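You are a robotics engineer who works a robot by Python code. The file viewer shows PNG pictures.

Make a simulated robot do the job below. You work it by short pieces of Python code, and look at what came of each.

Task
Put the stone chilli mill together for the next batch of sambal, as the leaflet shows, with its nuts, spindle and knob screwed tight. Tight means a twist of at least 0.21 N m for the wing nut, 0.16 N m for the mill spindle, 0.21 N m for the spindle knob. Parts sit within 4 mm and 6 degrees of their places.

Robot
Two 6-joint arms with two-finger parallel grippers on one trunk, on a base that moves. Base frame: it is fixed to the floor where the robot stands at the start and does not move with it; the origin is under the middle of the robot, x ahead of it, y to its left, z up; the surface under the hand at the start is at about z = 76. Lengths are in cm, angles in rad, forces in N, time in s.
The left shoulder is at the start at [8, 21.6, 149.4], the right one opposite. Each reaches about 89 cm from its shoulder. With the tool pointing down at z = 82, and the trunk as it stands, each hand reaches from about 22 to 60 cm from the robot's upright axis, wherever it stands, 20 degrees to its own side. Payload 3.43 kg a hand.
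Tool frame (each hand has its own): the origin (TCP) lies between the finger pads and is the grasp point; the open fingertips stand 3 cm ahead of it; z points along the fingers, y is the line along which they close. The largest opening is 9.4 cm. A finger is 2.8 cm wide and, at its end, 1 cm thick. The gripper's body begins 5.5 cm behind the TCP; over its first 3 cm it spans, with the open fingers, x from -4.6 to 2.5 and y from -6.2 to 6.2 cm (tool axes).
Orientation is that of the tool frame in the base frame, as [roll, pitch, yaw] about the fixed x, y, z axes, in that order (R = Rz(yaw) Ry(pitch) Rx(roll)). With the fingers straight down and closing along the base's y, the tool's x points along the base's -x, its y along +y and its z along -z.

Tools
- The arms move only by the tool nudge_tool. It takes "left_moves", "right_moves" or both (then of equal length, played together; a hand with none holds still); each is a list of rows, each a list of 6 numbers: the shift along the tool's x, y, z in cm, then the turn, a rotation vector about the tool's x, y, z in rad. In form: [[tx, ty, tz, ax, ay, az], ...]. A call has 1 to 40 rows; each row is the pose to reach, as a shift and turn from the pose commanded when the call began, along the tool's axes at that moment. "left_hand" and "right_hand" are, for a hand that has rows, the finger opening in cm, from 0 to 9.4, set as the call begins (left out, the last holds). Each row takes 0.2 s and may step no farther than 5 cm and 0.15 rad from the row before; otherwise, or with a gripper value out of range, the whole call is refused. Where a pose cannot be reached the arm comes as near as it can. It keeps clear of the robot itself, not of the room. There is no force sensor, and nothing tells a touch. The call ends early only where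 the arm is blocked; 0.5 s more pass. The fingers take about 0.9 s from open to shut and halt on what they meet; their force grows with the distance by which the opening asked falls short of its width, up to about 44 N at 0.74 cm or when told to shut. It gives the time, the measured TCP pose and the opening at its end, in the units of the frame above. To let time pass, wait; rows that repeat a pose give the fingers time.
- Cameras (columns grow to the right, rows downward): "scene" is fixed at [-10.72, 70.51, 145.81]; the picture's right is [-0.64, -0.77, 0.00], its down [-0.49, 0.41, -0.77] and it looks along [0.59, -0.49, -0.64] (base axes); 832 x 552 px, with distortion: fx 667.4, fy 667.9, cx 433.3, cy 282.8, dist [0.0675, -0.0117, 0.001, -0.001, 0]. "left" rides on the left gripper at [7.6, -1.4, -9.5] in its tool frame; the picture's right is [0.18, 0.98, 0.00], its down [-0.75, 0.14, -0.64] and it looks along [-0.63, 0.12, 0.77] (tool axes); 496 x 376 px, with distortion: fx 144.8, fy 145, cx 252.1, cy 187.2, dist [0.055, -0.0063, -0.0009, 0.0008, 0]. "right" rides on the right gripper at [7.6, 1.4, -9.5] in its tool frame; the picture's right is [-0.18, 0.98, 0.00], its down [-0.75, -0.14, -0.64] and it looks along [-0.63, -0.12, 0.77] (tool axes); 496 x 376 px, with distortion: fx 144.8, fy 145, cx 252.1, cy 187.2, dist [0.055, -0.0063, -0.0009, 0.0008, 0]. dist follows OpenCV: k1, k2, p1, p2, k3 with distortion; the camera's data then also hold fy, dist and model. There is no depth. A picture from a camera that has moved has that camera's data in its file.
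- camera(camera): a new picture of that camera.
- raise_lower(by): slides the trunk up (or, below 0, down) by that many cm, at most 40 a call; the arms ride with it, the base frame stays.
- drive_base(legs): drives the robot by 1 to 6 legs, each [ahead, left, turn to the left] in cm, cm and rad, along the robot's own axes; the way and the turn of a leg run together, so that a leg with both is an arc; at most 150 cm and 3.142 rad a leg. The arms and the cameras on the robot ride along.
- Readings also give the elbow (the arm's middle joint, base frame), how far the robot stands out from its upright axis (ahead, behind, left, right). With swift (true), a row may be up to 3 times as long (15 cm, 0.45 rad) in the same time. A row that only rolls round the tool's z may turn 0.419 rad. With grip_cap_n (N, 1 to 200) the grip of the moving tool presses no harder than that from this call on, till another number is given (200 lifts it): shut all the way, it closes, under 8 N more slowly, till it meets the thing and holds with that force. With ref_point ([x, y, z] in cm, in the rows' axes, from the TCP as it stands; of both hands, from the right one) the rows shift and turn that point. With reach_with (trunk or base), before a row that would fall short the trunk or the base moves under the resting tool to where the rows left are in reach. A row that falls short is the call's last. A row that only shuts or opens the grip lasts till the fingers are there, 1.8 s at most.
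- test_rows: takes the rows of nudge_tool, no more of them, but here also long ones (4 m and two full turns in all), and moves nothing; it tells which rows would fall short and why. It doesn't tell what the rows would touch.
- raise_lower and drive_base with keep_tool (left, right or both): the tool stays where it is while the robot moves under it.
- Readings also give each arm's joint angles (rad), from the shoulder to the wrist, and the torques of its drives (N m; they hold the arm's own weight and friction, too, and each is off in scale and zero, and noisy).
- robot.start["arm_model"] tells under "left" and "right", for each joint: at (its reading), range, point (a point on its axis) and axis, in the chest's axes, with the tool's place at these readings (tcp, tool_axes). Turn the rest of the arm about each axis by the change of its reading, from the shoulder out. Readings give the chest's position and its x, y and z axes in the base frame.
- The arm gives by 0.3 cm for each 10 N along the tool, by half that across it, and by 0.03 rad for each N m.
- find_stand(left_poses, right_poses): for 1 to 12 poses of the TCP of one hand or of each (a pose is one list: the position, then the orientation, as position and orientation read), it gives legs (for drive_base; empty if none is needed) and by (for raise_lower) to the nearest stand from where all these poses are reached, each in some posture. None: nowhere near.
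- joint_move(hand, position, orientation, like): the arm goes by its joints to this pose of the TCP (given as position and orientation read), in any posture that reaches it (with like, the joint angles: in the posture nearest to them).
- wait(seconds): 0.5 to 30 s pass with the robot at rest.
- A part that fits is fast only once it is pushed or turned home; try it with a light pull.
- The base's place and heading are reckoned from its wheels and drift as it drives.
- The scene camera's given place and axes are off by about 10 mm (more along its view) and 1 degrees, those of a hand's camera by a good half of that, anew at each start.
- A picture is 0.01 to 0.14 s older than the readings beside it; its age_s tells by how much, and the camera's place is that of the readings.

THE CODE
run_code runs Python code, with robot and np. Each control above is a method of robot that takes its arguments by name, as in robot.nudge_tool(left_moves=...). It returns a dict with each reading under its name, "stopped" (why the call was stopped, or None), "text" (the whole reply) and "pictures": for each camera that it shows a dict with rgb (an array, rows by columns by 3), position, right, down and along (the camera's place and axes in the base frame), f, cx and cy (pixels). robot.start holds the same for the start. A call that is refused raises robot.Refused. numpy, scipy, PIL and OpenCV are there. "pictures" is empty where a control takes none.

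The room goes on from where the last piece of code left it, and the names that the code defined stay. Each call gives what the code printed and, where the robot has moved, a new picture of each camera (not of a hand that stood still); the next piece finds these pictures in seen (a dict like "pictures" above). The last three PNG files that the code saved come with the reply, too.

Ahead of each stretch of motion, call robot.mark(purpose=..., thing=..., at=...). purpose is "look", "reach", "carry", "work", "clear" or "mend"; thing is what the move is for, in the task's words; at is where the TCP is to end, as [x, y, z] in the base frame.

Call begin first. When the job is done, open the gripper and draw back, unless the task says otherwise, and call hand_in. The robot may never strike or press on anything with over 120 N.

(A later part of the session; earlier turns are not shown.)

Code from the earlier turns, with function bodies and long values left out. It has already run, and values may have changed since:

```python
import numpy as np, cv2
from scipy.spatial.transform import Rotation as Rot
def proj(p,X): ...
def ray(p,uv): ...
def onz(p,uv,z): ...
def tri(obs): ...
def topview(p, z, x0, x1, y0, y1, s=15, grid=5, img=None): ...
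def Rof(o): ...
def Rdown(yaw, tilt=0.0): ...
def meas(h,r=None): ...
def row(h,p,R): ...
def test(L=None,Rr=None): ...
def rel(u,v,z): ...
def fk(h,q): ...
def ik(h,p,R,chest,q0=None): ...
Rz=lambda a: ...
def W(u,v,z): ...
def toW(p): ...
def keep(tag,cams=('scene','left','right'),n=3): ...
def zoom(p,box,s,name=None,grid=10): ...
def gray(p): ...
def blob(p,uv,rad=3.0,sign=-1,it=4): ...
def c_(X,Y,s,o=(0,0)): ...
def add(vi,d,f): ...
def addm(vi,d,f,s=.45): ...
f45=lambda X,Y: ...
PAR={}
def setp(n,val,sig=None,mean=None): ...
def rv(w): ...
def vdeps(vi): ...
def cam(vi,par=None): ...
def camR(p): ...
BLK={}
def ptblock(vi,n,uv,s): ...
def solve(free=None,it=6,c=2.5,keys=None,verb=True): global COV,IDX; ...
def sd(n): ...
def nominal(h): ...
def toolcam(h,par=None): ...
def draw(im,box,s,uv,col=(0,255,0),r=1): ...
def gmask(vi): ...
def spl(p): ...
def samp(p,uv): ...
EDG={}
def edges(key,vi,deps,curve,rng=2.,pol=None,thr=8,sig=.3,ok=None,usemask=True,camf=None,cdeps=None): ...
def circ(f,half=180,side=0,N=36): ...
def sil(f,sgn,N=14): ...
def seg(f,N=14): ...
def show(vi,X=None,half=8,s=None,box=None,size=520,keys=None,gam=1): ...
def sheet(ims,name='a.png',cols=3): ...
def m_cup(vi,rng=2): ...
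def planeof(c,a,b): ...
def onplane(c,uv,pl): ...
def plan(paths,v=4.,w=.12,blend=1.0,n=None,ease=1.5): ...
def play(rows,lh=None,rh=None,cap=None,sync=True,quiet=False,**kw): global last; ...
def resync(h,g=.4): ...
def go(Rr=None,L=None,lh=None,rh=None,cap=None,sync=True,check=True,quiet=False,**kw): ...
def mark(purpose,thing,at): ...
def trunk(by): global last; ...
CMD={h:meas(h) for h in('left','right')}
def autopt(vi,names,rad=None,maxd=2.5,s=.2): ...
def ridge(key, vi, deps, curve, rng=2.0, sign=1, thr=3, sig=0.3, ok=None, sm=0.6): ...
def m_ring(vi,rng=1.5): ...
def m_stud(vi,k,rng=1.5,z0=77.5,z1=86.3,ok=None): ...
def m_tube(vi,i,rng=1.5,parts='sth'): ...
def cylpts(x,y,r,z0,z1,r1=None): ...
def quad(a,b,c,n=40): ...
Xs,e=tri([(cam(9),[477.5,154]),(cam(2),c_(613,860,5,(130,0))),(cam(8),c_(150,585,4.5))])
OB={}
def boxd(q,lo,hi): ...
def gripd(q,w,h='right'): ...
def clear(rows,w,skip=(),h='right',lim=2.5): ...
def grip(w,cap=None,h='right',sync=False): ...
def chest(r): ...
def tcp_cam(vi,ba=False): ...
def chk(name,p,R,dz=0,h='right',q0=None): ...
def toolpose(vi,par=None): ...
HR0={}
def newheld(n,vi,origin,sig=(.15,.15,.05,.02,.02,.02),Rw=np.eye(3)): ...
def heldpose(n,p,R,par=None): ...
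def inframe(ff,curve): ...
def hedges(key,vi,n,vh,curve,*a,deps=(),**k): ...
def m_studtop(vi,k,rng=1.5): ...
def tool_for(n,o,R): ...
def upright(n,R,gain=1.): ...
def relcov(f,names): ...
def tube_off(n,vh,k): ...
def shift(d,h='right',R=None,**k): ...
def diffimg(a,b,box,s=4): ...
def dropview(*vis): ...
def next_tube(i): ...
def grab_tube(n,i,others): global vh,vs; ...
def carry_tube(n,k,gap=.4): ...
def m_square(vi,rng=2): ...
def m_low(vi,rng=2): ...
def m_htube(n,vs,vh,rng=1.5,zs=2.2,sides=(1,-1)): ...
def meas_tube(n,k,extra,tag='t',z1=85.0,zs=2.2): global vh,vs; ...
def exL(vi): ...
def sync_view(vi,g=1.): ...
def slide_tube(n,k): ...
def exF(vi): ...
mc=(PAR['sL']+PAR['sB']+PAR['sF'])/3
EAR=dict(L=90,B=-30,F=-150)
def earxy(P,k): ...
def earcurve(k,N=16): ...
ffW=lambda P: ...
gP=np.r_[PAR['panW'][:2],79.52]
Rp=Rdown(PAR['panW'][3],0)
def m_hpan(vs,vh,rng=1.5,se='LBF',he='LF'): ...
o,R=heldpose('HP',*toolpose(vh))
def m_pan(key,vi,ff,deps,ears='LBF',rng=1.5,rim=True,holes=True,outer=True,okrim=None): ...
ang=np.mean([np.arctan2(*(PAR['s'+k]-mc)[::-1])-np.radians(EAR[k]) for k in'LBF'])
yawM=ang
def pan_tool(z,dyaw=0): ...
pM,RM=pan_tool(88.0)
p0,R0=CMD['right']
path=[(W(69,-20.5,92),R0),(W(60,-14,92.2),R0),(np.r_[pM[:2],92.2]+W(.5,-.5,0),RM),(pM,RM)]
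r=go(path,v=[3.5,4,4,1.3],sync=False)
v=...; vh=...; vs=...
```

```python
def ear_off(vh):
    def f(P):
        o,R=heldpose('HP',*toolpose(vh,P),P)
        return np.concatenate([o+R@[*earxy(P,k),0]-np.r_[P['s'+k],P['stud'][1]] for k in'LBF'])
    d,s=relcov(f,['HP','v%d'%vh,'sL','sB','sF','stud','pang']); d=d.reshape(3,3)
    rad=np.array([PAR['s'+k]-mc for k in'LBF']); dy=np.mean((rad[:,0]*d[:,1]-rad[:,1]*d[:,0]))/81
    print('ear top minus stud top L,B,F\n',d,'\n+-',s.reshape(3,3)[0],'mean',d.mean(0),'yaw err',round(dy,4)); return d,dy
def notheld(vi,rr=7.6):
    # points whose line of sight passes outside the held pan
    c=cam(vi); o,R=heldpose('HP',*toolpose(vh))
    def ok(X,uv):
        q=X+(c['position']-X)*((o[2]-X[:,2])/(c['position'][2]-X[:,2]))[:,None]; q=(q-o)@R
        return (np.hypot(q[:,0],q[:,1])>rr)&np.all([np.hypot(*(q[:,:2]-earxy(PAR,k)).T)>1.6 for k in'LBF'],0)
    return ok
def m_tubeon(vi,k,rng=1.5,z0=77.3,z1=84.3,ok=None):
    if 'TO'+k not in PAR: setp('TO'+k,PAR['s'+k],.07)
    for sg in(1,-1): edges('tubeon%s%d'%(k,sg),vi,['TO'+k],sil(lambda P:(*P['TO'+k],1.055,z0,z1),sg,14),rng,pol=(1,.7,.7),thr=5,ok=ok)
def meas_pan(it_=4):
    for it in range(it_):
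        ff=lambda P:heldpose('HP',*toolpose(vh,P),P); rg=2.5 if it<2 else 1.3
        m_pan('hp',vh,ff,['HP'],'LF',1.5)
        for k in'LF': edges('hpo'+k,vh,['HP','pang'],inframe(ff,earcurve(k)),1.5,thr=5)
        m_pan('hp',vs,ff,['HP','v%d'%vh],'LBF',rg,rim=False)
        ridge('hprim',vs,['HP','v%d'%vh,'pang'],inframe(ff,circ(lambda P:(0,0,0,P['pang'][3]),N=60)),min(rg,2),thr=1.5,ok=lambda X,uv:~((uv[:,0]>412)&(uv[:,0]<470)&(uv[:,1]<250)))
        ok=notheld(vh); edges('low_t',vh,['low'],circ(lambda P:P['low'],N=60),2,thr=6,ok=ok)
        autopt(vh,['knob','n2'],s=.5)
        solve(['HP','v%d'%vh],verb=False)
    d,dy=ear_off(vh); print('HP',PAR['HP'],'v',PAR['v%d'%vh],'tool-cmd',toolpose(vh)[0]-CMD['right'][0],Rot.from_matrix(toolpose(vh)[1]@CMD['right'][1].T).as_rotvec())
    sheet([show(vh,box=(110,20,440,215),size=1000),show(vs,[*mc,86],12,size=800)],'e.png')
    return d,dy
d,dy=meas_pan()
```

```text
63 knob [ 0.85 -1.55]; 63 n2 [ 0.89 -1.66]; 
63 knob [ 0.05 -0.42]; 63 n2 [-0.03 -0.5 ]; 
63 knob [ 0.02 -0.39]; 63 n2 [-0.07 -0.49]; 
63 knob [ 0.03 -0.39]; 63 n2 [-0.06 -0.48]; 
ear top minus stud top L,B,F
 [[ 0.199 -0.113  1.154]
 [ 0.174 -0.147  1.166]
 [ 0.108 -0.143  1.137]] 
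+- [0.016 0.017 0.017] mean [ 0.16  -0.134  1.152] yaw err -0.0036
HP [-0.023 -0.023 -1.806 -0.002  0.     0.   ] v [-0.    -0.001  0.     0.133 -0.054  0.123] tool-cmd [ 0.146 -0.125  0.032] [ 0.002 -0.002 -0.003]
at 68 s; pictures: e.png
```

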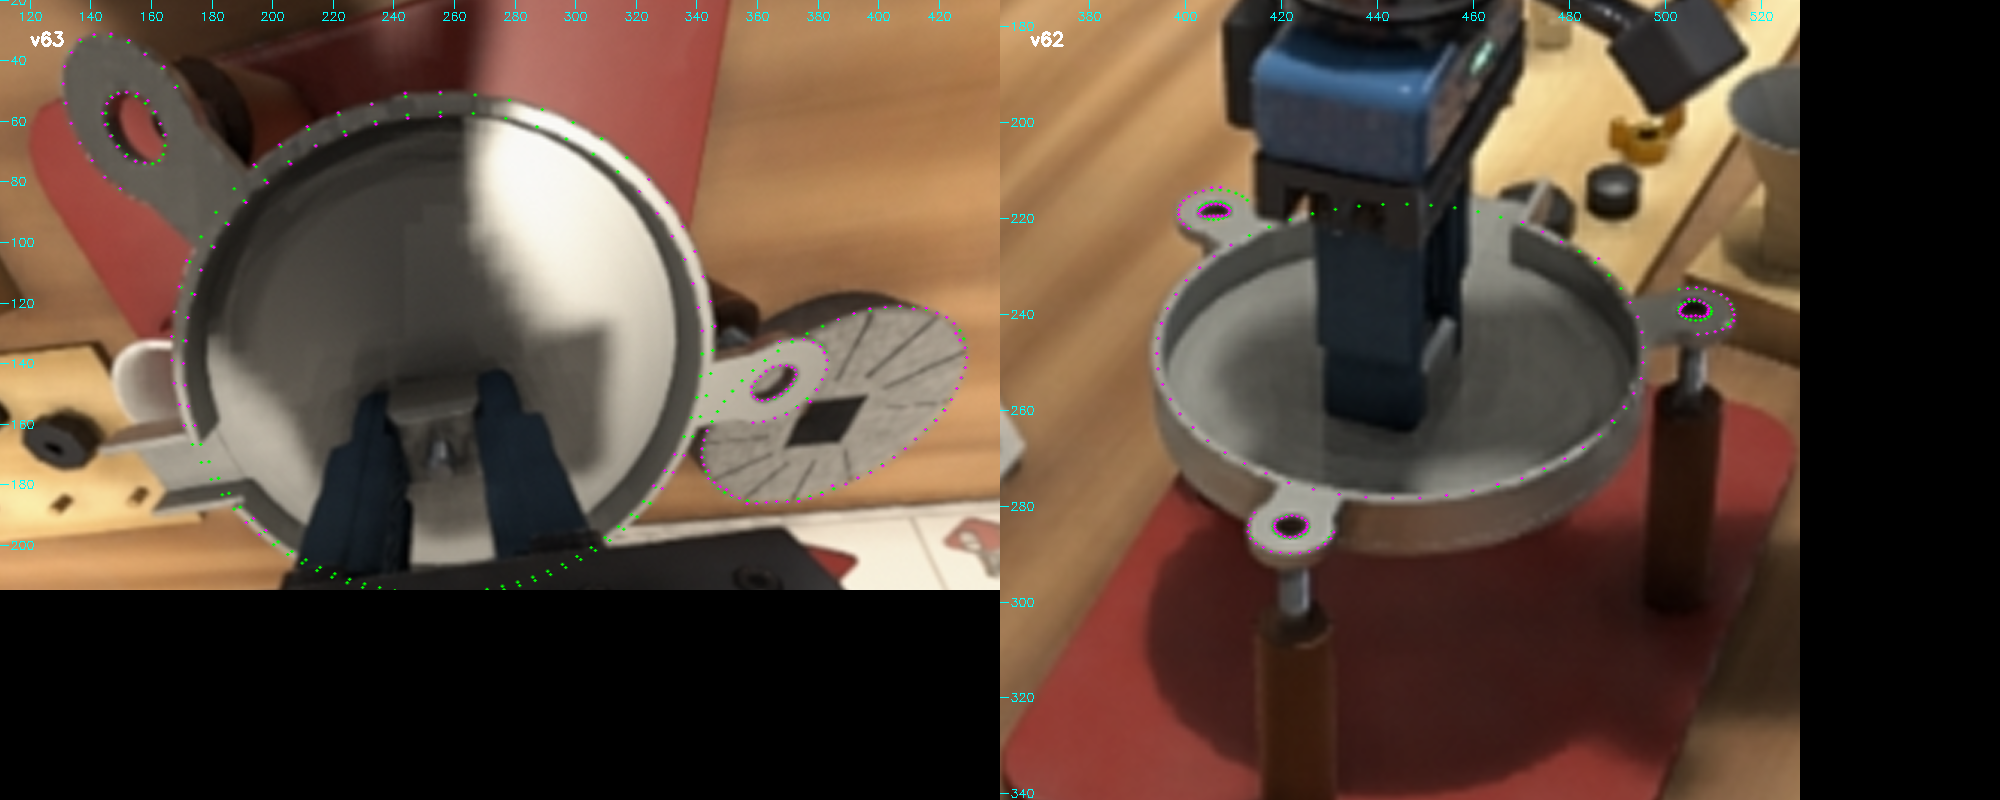

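```python
def pan_step(rows_):
    global vs,vh
    p0,R0=CMD['right']
    play({'right':[(p0+np.array(x[:3]),rv(np.array([0,0,x[3]]))@R0) for x in rows_]},sync=False)
    v=keep('pan',('scene','right')); vs,vh=v['scene']['id'],v['right']['id']
    return meas_pan()
d,dy=pan_step([(-.13,.09,-.15,.003),(-.13,.09,-.35,.003)])
```

```text
right t=68.4 at [46.09 20.51 89.61] W [50.44 -0.89 89.61] err [0.   0.01 0.17] [ 0.003 -0.002 -0.007] w 2.53 q [-0.513, 0.019, 0.0, 1.789, -0.002, -1.806, 0.431] tq [-0.1, 7.61, 0.19, 9.57, 0.05, -0.15, -0.1] chest [8.73, 7.46, 142.33]
views pan {'scene': 64, 'right': 65}
65 knob [ 0.77 -0.95]; 65 n2 [ 1.16 -1.03]; 
65 knob [ 0.33 -0.27]; 65 n2 [ 0.44 -0.3 ]; 
65 knob [ 0.33 -0.27]; 65 n2 [ 0.41 -0.3 ]; 
65 knob [ 0.32 -0.26]; 65 n2 [ 0.41 -0.29]; 
ear top minus stud top L,B,F
 [[-0.022  0.104  0.853]
 [-0.039  0.083  0.89 ]
 [-0.097  0.074  0.831]] 
+- [0.016 0.017 0.017] mean [-0.053  0.087  0.858] yaw err -0.0026
HP [-0.02  -0.025 -1.796 -0.003  0.    -0.   ] v [-0.001 -0.     0.     0.056  0.023  0.095] tool-cmd [0.059 0.004 0.078] [ 0.004 -0.004 -0.005]
at 68 s; pictures: scene, right, e.png
```

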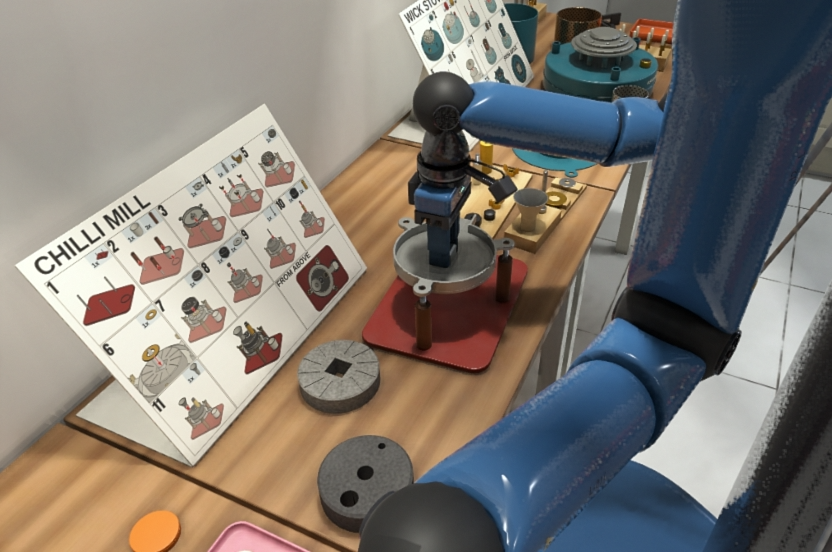

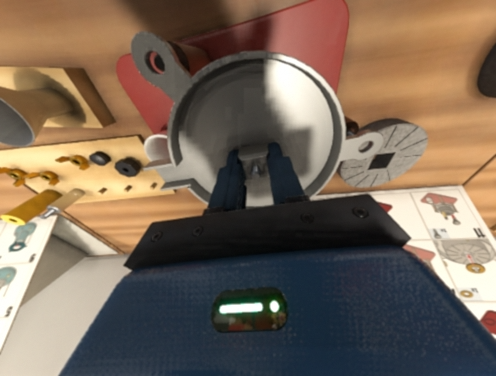

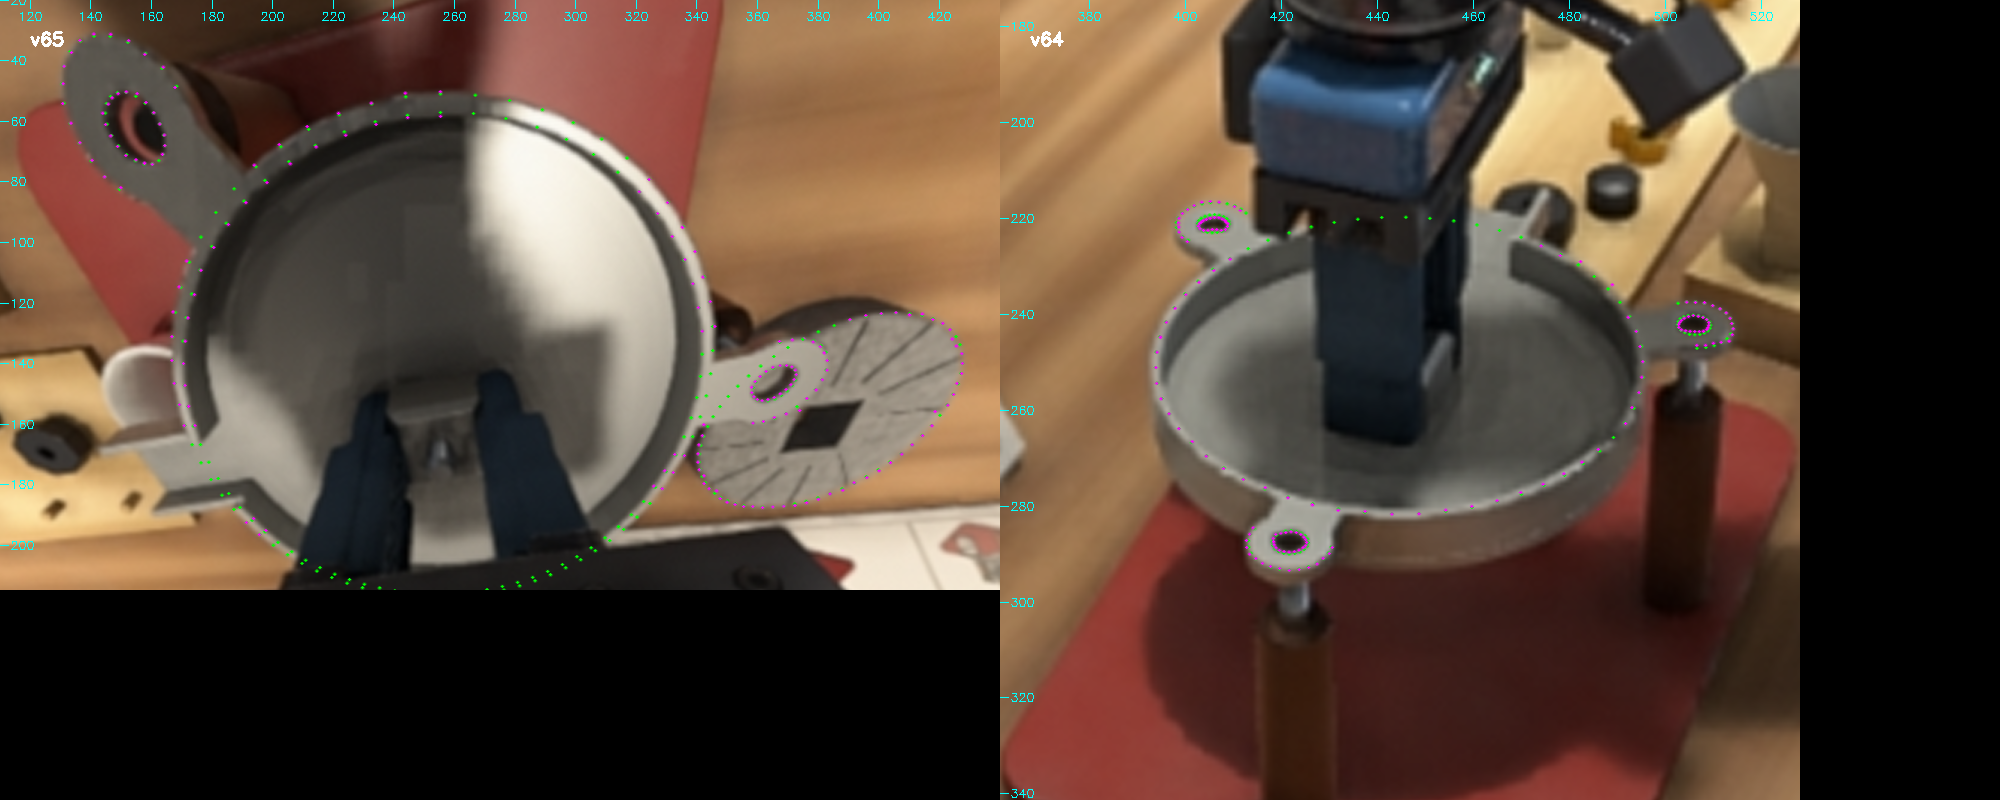

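```python
d,dy=pan_step([(.03,-.045,-.1,.002),(.03,-.045,-.3,.002),(.03,-.045,-.6,.002)])
```

```text
right t=69.5 at [46.01 20.49 88.89] W [50.36 -0.87 88.89] err [-0.11  0.04  0.05] [ 0.004 -0.    -0.   ] w 2.53 q [-0.511, 0.016, 0.0, 1.772, -0.002, -1.785, 0.421] tq [-0.53, 8.46, 0.35, 10.15, 0.05, -0.39, -0.05] chest [8.73, 7.46, 142.33]
views pan {'scene': 66, 'right': 67}
67 knob [ 0.1 -0.3]; 67 n2 [ 0.52 -0.07]; 
67 knob [ 0.3  -0.22]; 67 n2 [ 0.5  -0.02]; 
67 knob [ 0.3  -0.22]; 67 n2 [ 0.5  -0.02]; 
67 knob [ 0.3  -0.22]; 67 n2 [ 0.5  -0.01]; 
ear top minus stud top L,B,F
 [[-0.089 -0.01   0.174]
 [-0.039  0.087  0.193]
 [-0.029 -0.04   0.154]] 
+- [0.015 0.016 0.016] mean [-0.052  0.012  0.174] yaw err 0.006
HP [-0.023 -0.025 -1.792 -0.003  0.     0.   ] v [-0.001  0.    -0.001 -0.01   0.076  0.036] tool-cmd [ 0.032 -0.023 -0.01 ] [ 0.003 -0.003  0.002]
at 69 s; pictures: scene, right, e.png
```

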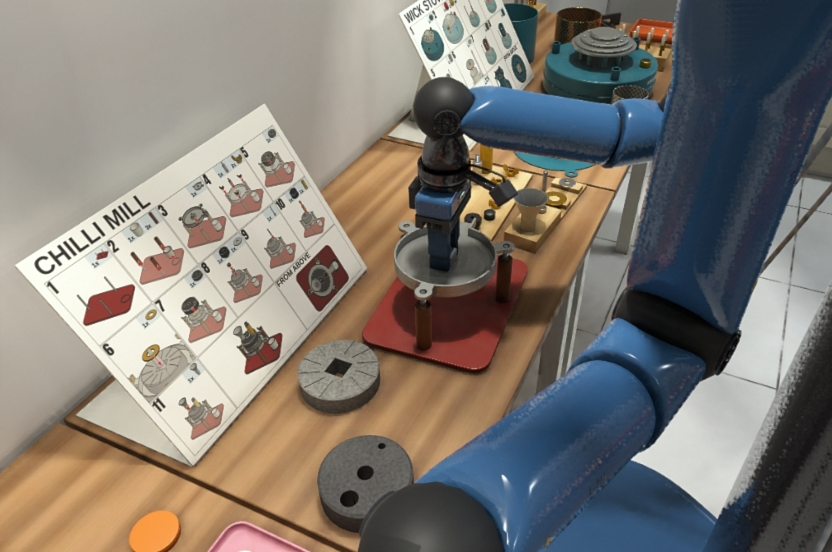

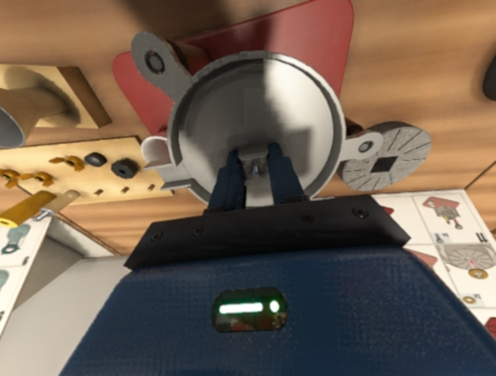

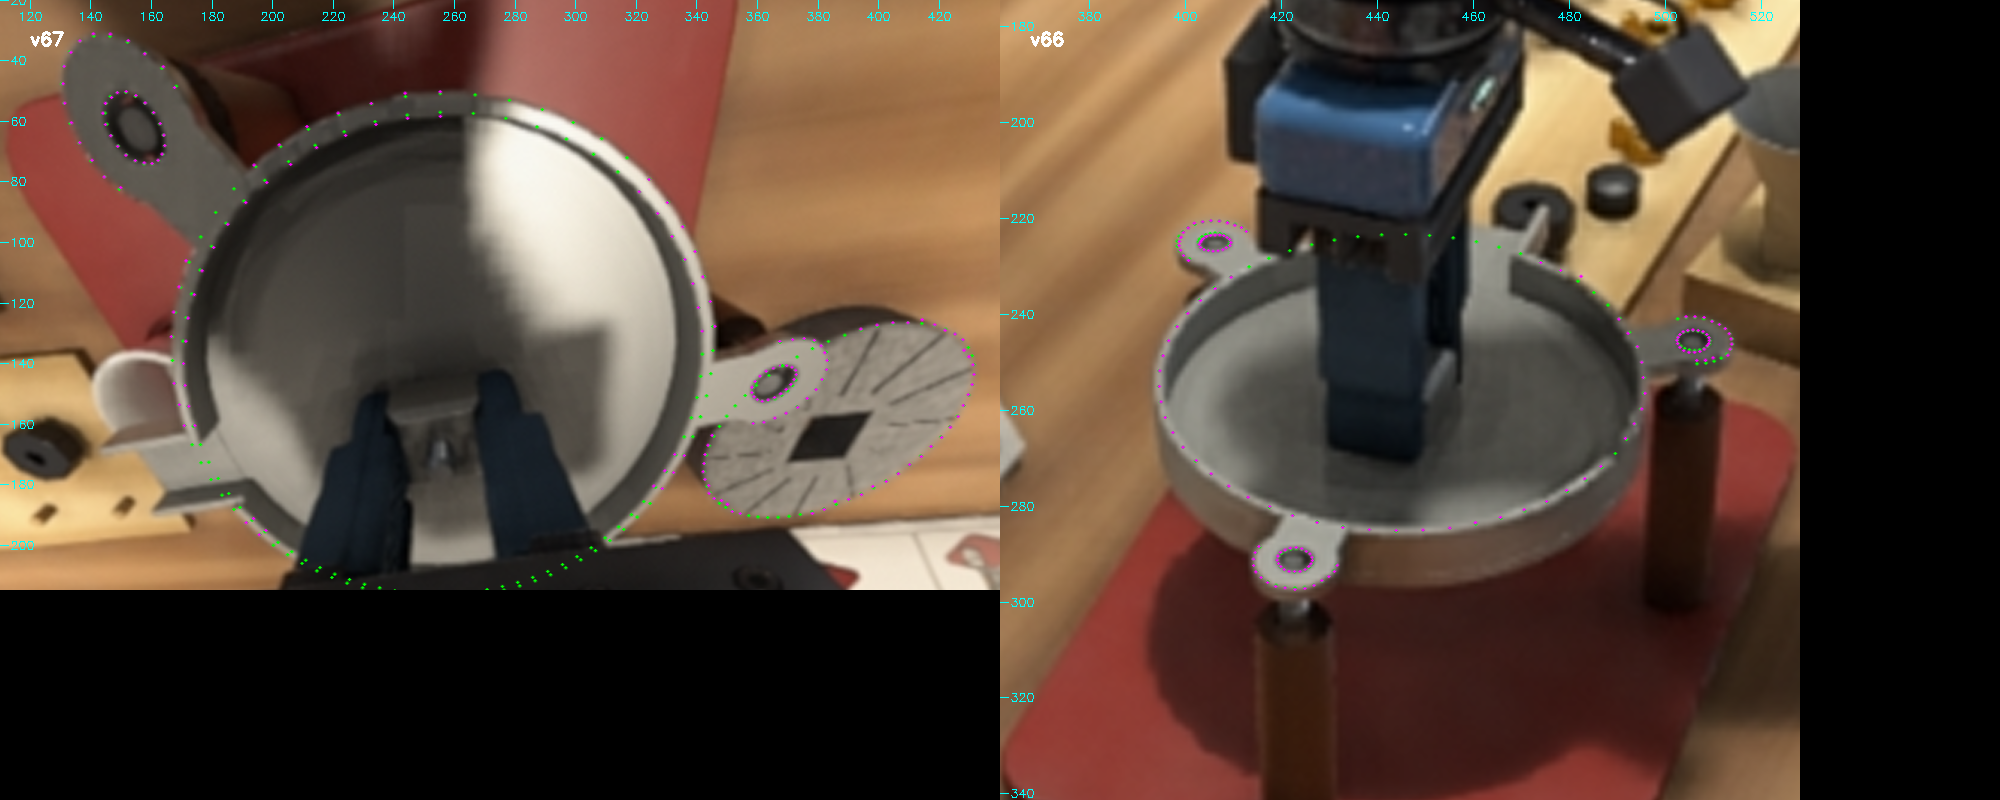

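```python
d,dy=pan_step([(.02,0,-z,-.002) for z in(.3,.8,1.3,1.65,1.8)])
```

```text
right t=70.8 at [46.17 20.53 87.06] W [50.52 -0.91 87.06] err [0.03 0.08 0.02] [0.001 0.    0.002] w 2.53 q [-0.51, 0.014, 0.0, 1.717, -0.002, -1.733, 0.421] tq [-1.03, 7.83, 0.32, 9.74, -0.02, -0.11, -0.09] chest [8.73, 7.45, 142.33]
views pan {'scene': 68, 'right': 69}
69 knob [ 0.7  -0.19]; 69 n2 [1.23 0.09]; 
69 knob [ 0.1 -0.4]; 69 n2 [ 0.26 -0.15]; 
69 knob [ 0.12 -0.41]; 69 n2 [ 0.28 -0.16]; 
69 knob [ 0.1 -0.4]; 69 n2 [ 0.25 -0.15]; 
ear top minus stud top L,B,F
 [[-0.037  0.    -1.583]
 [ 0.003  0.079 -1.547]
 [ 0.003 -0.03  -1.601]] 
+- [0.015 0.016 0.016] mean [-0.01   0.016 -1.577] yaw err 0.0047
HP [-0.031 -0.029 -1.794 -0.001 -0.002  0.   ] v [-0.    -0.    -0.001 -0.031 -0.019  0.018] tool-cmd [ 0.06  -0.006  0.041] [ 0.    -0.002  0.002]
at 71 s; pictures: scene, right, e.png
```

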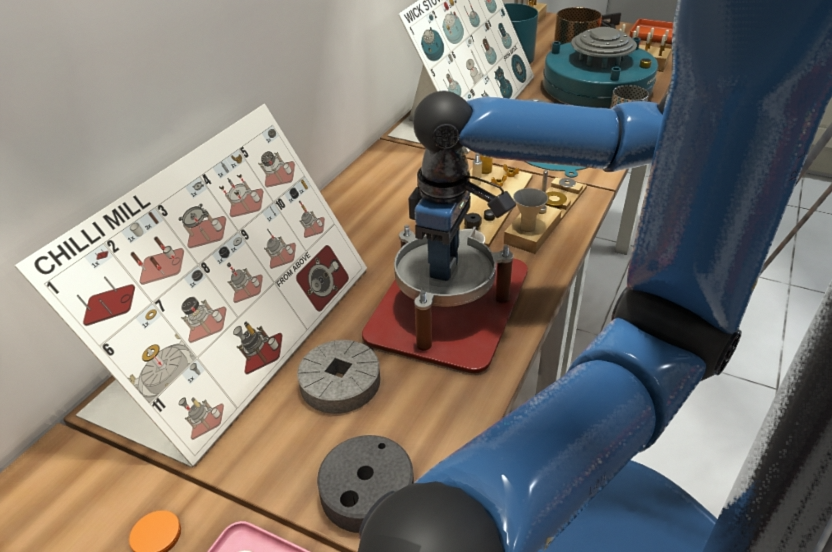

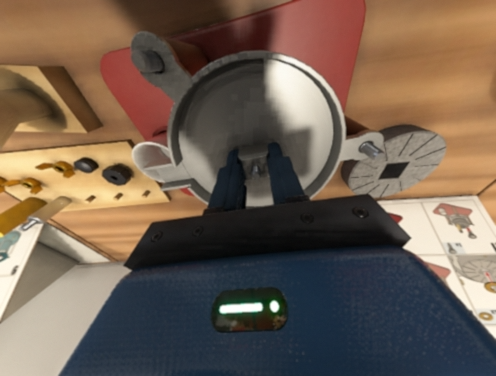

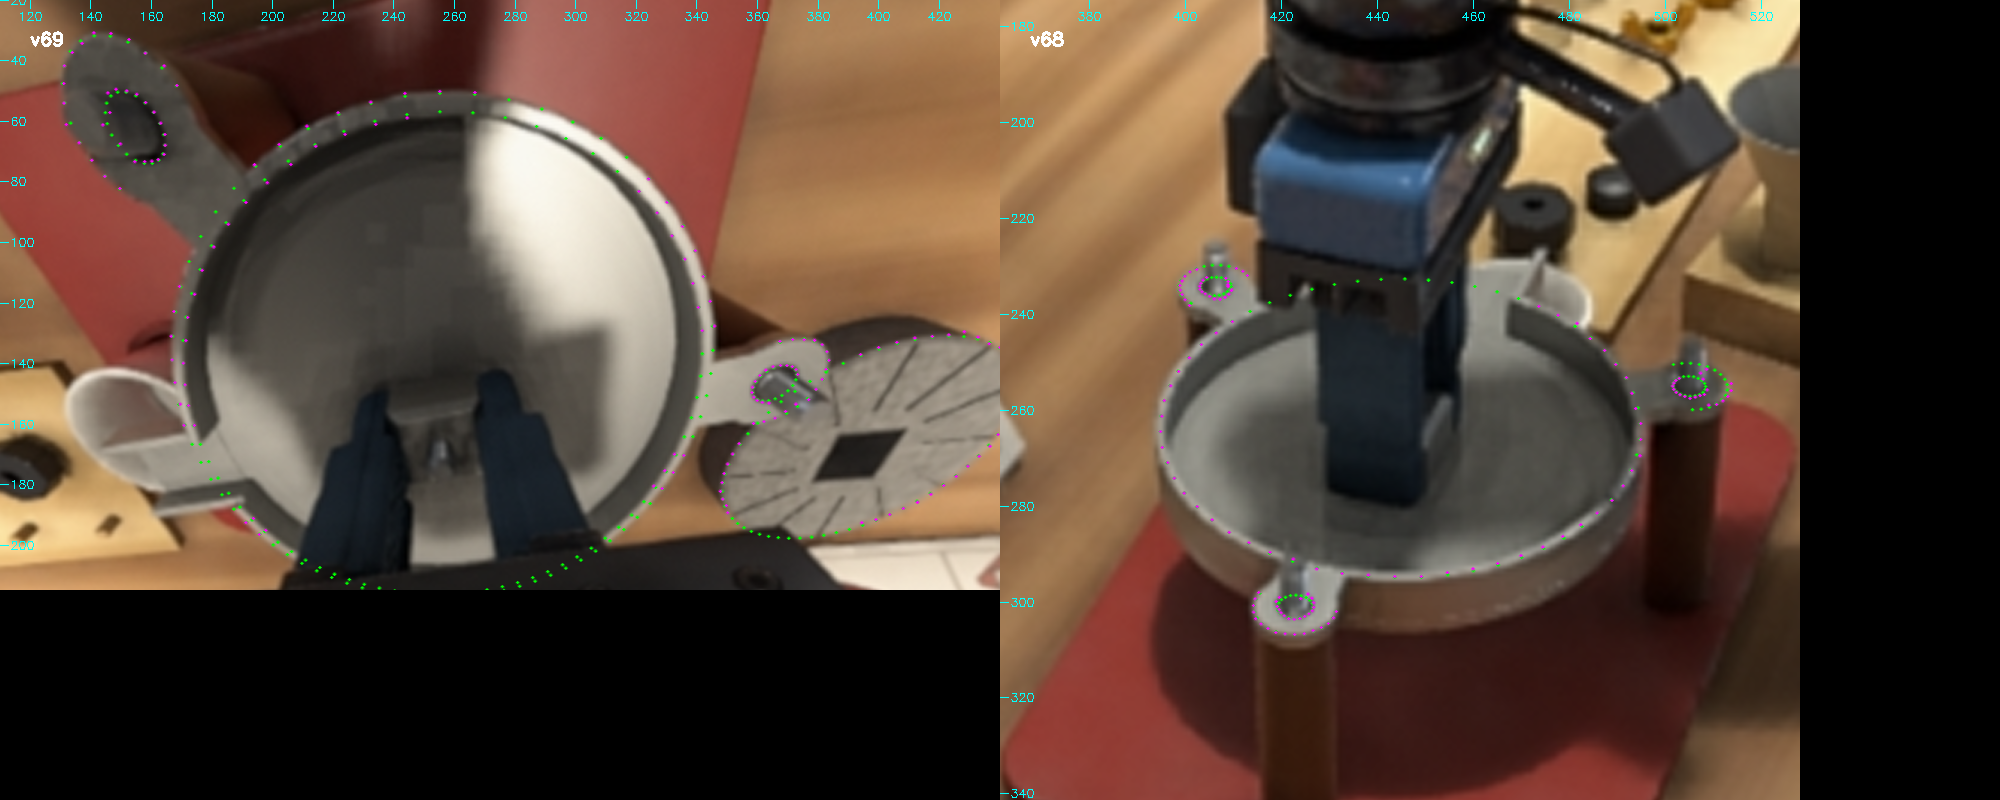

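```python
dropview(68); 
for k in [k for k in BLK if k[0]=='e' and k[1].startswith('hph') and k[2] in(66,67,69)]: BLK.pop(k); EDG.pop(k[1:],None)
for i in'123': setp('N'+i,PAR['Pn'+i][:2])
setp('nut',[PAR['Pn2'][2],.82,.42])
def m_nut(vi,i,rng=1.5):
    n='N'+i
    edges('nut%s_i'%i,vi,[n,'nut'],circ(lambda P:(*P[n],P['nut'][0],P['nut'][2]),N=20),rng,pol=(1,1,.2),thr=8)
    edges('nut%s_o'%i,vi,[n,'nut'],circ(lambda P:(*P[n],P['nut'][0],P['nut'][1]),50,180,N=10),rng,thr=6)
for k in [k for k in BLK if k[0]=='p' and k[2] in('n1','n2','n3') and k[1] in(21,25,27,29,33,35,45,47)]: BLK.pop(k)
for it in range(3):
    for vi in(21,23,33,45,5,8,9):
        for i in'123': m_nut(vi,i)
    solve(['N1','N2','N3','nut'],verb=False)
print([PAR['N'+i] for i in'123'],PAR['nut'])
ims=[]
for i,vis in(('1',(45,33,23,9)),('2',(45,33,21,9)),('3',(45,33,23,9))):
    ims+=[show(vi,[*PAR['N'+i],77.7],2.6,size=400) for vi in vis]
sheet(ims,'a.png',4)
```

```text
[array([60.726, -4.634]), array([ 65.91 , -10.255]), array([ 66.975, -14.621])] [77.586  0.808  0.424]
at 71 s; pictures: a.png
```

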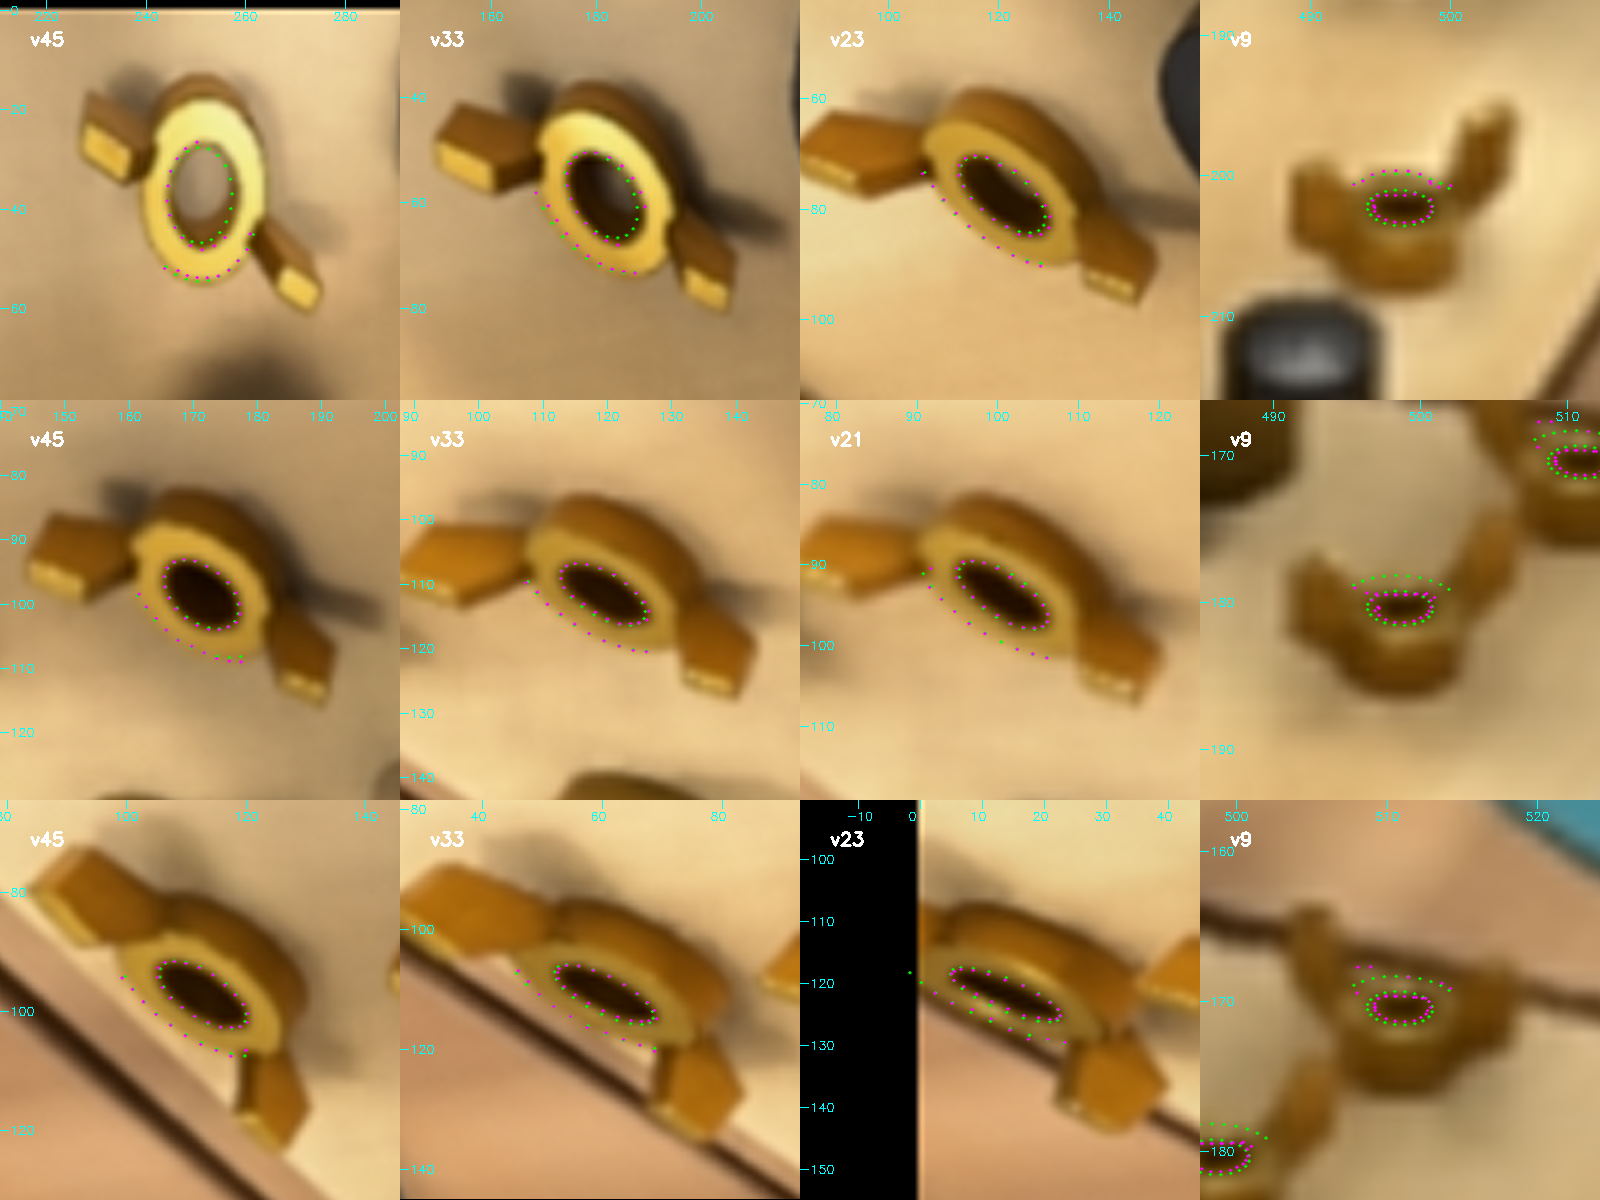

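```python
def tile(vi,X,half,size,xy):
    c=cam(vi); uv=proj(c,X); k=np.abs(proj(c,np.array(X)+half*c['R'][:,0])-uv).max()
    return uv-k+np.array(xy)*2*k/size
WING={}
for i,obs in dict([('1',[[(45,(105,152)),(33,(65,167)),(9,(115,166))],[(45,(298,290)),(33,(308,293)),(23,(310,287)),(9,(292,106))]]),
   ('2',[[(45,(57,180)),(9,(295,115))],[(45,(303,290)),(33,(308,288)),(9,(112,156))]]),
   ('3',[[(45,(55,115)),(9,(295,160))],[(45,(262,335)),(33,(275,322)),(9,(112,110))]])]).items():
    if i=='1': obs[0][2],obs[1][3]=obs[1][3],obs[0][2]
    T=[tri([(cam(v),tile(v,[*PAR['N'+i],77.7],2.6,400,xy)) for v,xy in ob]) for ob in obs]
    dv=T[1][0]-T[0][0]; WING[i]=np.arctan2(dv[1],dv[0])
    print(i,T[0][0]-[*PAR['N'+i],0],T[1][0]-[*PAR['N'+i],0],np.degrees(WING[i]),T[0][1],T[1][1])
setp('spin',[*Xs[:2],.8,81.6,.4,82.9])
def m_spin(vi,rng=2):
    for sg in(1,-1):
        edges('spin_s%d'%sg,vi,['spin'],sil(lambda P:(*P['spin'][:3],77.1,81.),sg,12),rng,thr=3)
    edges('spin_b',vi,['spin','tube'],circ(lambda P:(*P['spin'][:2],P['tube'][2],P['spin'][2]),60,0,10),rng,thr=3)
for it in range(3):
    for vi in(21,23,33,45,9): m_spin(vi)
    solve(['spin'],verb=False)
print(PAR['spin'])
sheet([show(vi,[*PAR['spin'][:2],80.5],4.5,size=520) for vi in(21,23,33,45,49,58)],'a.png',3)
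```

```text
1 [-0.332 -1.248 78.747] [ 0.254  1.369 78.66 ] 77.39099382859206 [array([0.6, 0.3]), array([-1. , -0.2]), array([-0.1,  0.1])] [array([0.3, 0.1]), array([-0.5, -0.4]), array([-0.2,  0.2]), array([-0.1,  0.1])]
2 [-0.43  -1.228 78.676] [ 0.27   1.366 78.746] 74.90371759573233 [array([0. , 0.1]), array([0., 0.])] [array([0.3, 0.4]), array([-0.3,  0.1]), array([0.1, 0.1])]
3 [-1.375 -0.309 78.773] [ 1.208  0.476 78.666] 16.907190737966637 [array([0.9, 0.7]), array([0.2, 0. ])] [array([-0.1, -0.2]), array([0.2, 0.5]), array([0.1, 0.1])]
[69.162 -7.501  0.881 81.6    0.4   82.9  ]
at 71 s; pictures: a.png
```

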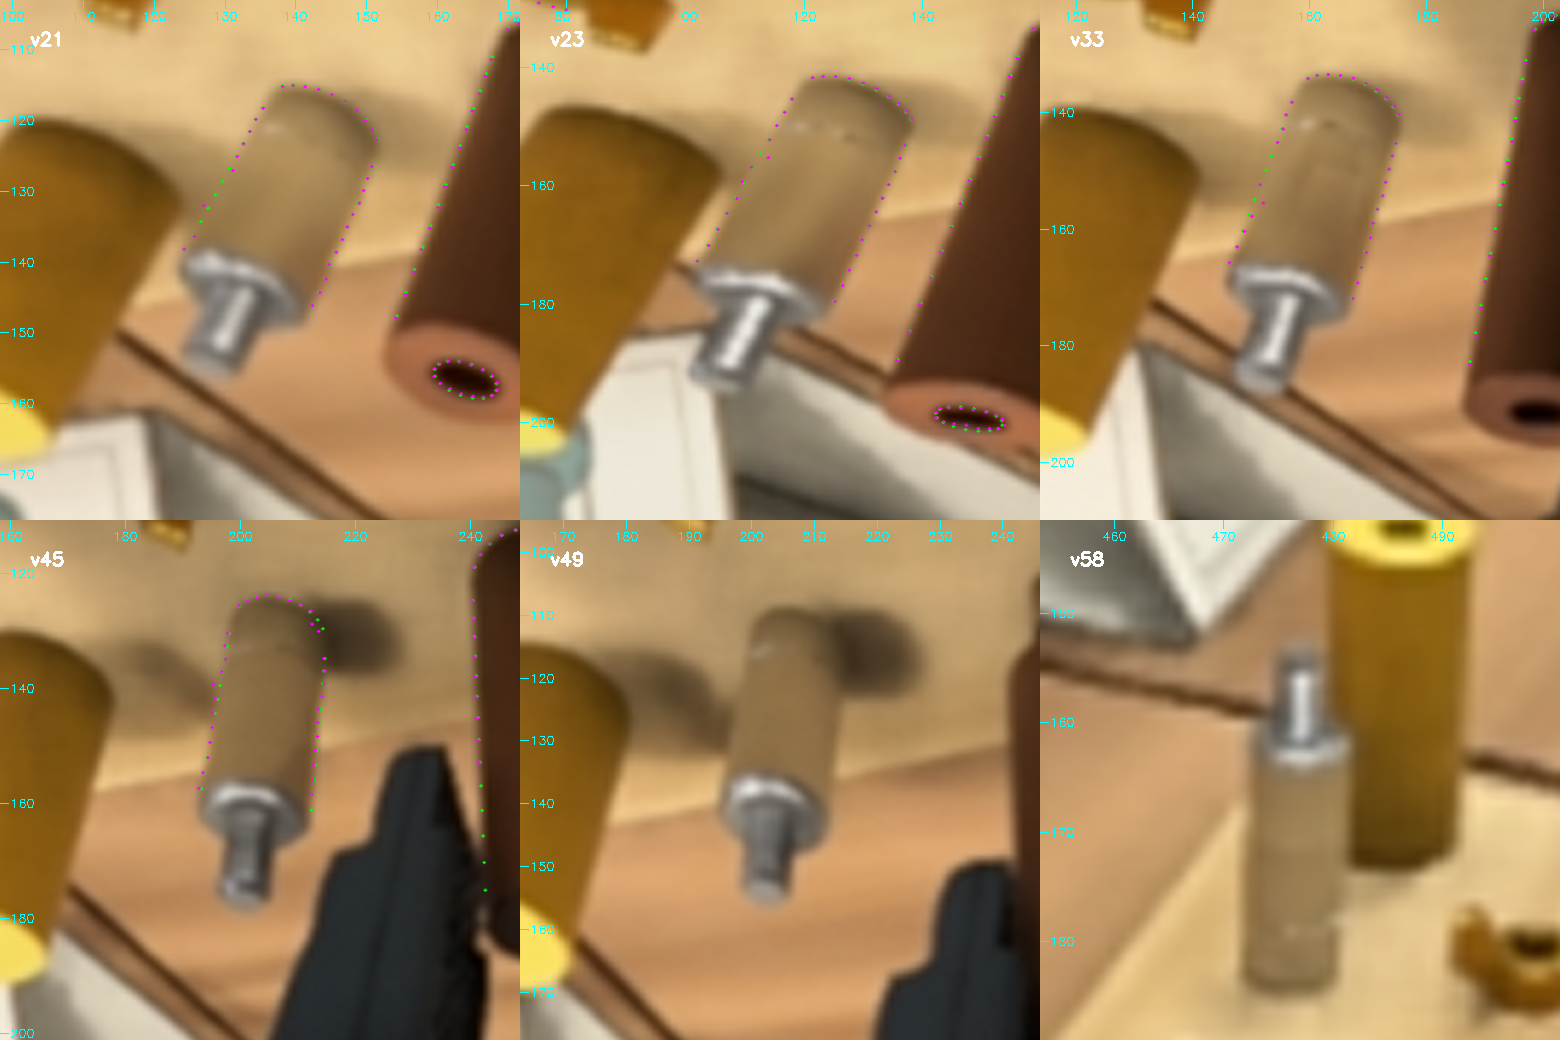

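```python
sync_view(69,.7)
ZE=85.25
OB['pan']=np.vstack([cylpts(*mc,7.3,ZE-2.1,ZE),cylpts(*mc,1.5,ZE-1.5,ZE+.25),cylpts(*mc,.4,ZE,ZE+1.4)]+[cylpts(*PAR['s'+k],1.15,ZE-.5,ZE) for k in'LBF'])
Xc,e=tri([(cam(9),[489.3,212.7]),(cam(21),[179.7,39]),(cam(45),[311,17]),(cam(33),[233.5,42])]); print('cap',Xc,e)
OB['cap']=cylpts(*Xc[:2],1.0,76.7,78.1)
def nutpts(xy,z,a):
    d=np.array([np.cos(a),np.sin(a),0]); c=np.r_[xy,z]
    return np.vstack([cylpts(*xy,.82,z,z+.87)]+[[c+s*d*r+[0,0,h] for s in(1,-1) for r in(1.1,1.75) for h in(.7,1.3,2)]])
for i in'123': OB['nut'+i]=nutpts(PAR['N'+i],76.7,WING[i])
OB['spindle']=np.vstack([cylpts(*PAR['spin'][:2],.88,76.7,81.3),cylpts(*PAR['spin'][:2],.4,81,83)])
p0,R0=CMD['right']
mark('clear','pan',p0+[0,0,5]); grip(3.6)
gN=np.r_[PAR['N1'],79.88]; Rn=Rdown(WING['1'],0)
path=[(p0+[0,0,5.2],R0),(gN+[-2,4,12],Rdown(WING['1']-.1,0)),(gN+[0,0,3.3],Rn)]
clear(plan({'right':path},v=[3,4.5,3])['right']+[(gN,Rn)],3.6,lim=2)
mark('reach','wing nut',gN)
r=go(path,v=[3,4.5,3],sync=False)
if r:
    v=keep('n1_pre',('scene','right')); vs,vh=v['scene']['id'],v['right']['id']
```

```text
sync [ 0.06 -0.01  0.04] [ 0.    -0.002  0.002]
cap [59.029 -1.274 77.638] [array([0.2, 0.1]), array([0.5, 0.5]), array([ 0.4, -0.3]), array([-0.5,  0.3])]
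right t=71.6 at [46.15 20.51 87.03] W [50.49 -0.92 87.03] err [-0.03  0.06 -0.04] [ 0.001  0.001 -0.005] w 3.58 q [-0.51, 0.014, 0.0, 1.717, -0.002, -1.731, 0.424] tq [-0.65, 7.17, 0.16, 7.5, 0.02, -0.16, -0.02] chest [8.7, 7.45, 142.34]
clearance {('pan', 'tip'): (0.24, 0), ('pan', 'finger'): (1.5, 0), ('funnel', 'body'): (1.47, 13), ('nut1', 'tip'): (1.0, 13), ('nut1', 'finger'): (1.86, 13), ('cap', 'tip'): (0.52, 13), ('cap', 'finger'): (1.16, 13)}
right t=74.6 at [60.75 -4.74 83.34] W [ 53.05 -29.97  83.34] err [ 0.02 -0.11  0.16] [ 0.006  0.005 -0.002] w 3.58 q [0.319, 0.014, 0.0, 1.597, 0.005, -1.616, -1.234] tq [-0.26, 6.45, 0.18, 7.71, -0.08, -0.15, -0.08] chest [8.7, 7.44, 142.33]
views n1_pre {'scene': 70, 'right': 71}
at 75 s; pictures: scene, right
```

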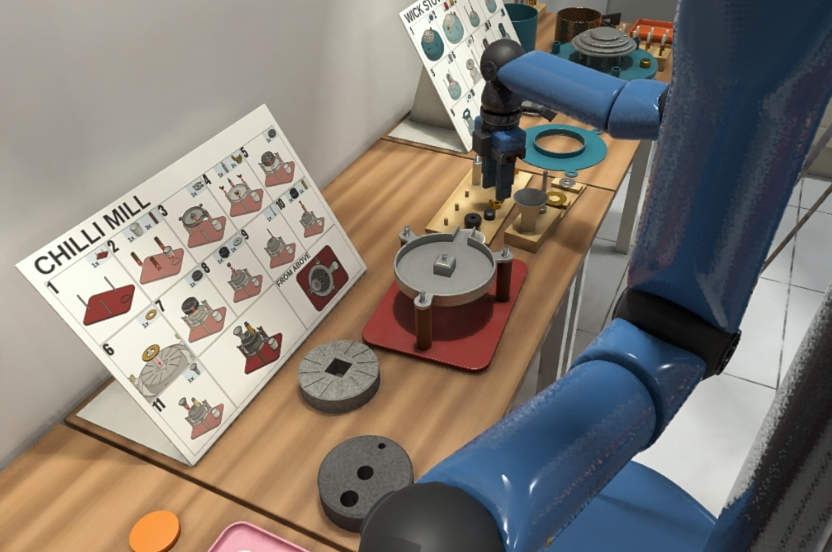

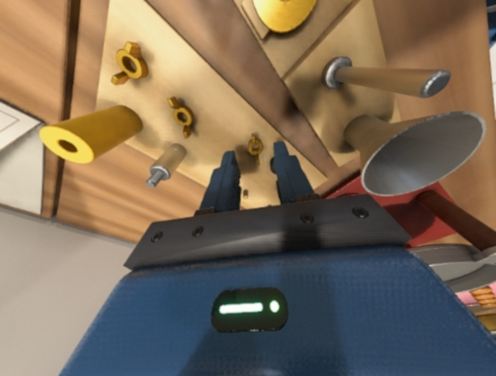

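```python
setp('YG',[*PAR['Pyel'][:2],PAR['Pyel'][2],1.2,.4])
def m_yel(vi,rng=1.5):
    for sg in(1,-1): edges('yel_s%d'%sg,vi,['YG'],sil(lambda P:(*P['YG'][:2],P['YG'][3],77.2,82.3),sg,12),rng,pol=(.2,.5,1),thr=6)
    edges('yel_t',vi,['YG'],circ(lambda P:P['YG'][:4],80,180,14),rng,thr=6)
    edges('yel_h',vi,['YG'],circ(lambda P:P['YG'][[0,1,2,4]],N=16),rng,pol=(1,1,.3),thr=6)
for it in range(3):
    for vi in(21,33,45,9,5): m_yel(vi,2)
    solve(['YG'],verb=False)
setp('panM',[*mc,ZE,yawM]); ffM=lambda P:(P['panM'][:3],rv(np.array([0,0,P['panM'][3]])))
for it in range(4):
    rg=3 if it<2 else 1.5
    for i in'123': m_nut(71,i,rg)
    m_spin(71,rg); m_yel(71,rg)
    m_pan('pm',70,ffM,['panM'],'LBF',1.3,rim=False,holes=False); ridge('pmrim',70,['panM','pang'],inframe(ffM,circ(lambda P:(0,0,0,P['pang'][3]),N=60)),1.5,thr=1.5)
    solve(['v71','panM'],verb=False)
solve(it=3)
for n in('c_right','v71','YG','panM','N1','nut','tube','stud','table'): print(n,PAR[n],sd(n))
print(toolpose(71)[0]-CMD['right'][0],(np.r_[PAR['N1'],77]-toolpose(71)[0])@toolpose(71)[1])
sheet([show(71,box=(30,20,290,200),size=1000),show(70,[*mc,85],12,size=700)],'a.png')
```

```text
rms 0.77 N 7357
c_right [-0.003 -0.001  0.006 -0.288  0.568  0.444] [0.001 0.001 0.001 0.018 0.027 0.037]
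v71 [ 0.    -0.001 -0.001  0.217 -0.016  0.015] [0.001 0.001 0.001 0.032 0.036 0.027]
YG [ 71.276 -11.973  82.963   1.258   0.419] [0.043 0.036 0.036 0.004 0.006]
panM [46.266 20.354 85.22   0.52 ] [0.124 0.108 0.131 0.002]
N1 [60.661 -4.631] [0.035 0.029]
nut [77.627  0.812  0.427] [0.037 0.005 0.003]
tube [ 1.056 84.51  76.744  0.412] [0.003 0.034 0.037 0.004]
stud [ 0.38  86.869] [0.002 0.036]
table [75.625] [0.065]
[-0.021 -0.025  0.006] [-0.003  0.014  6.187]
at 75 s; pictures: a.png
```

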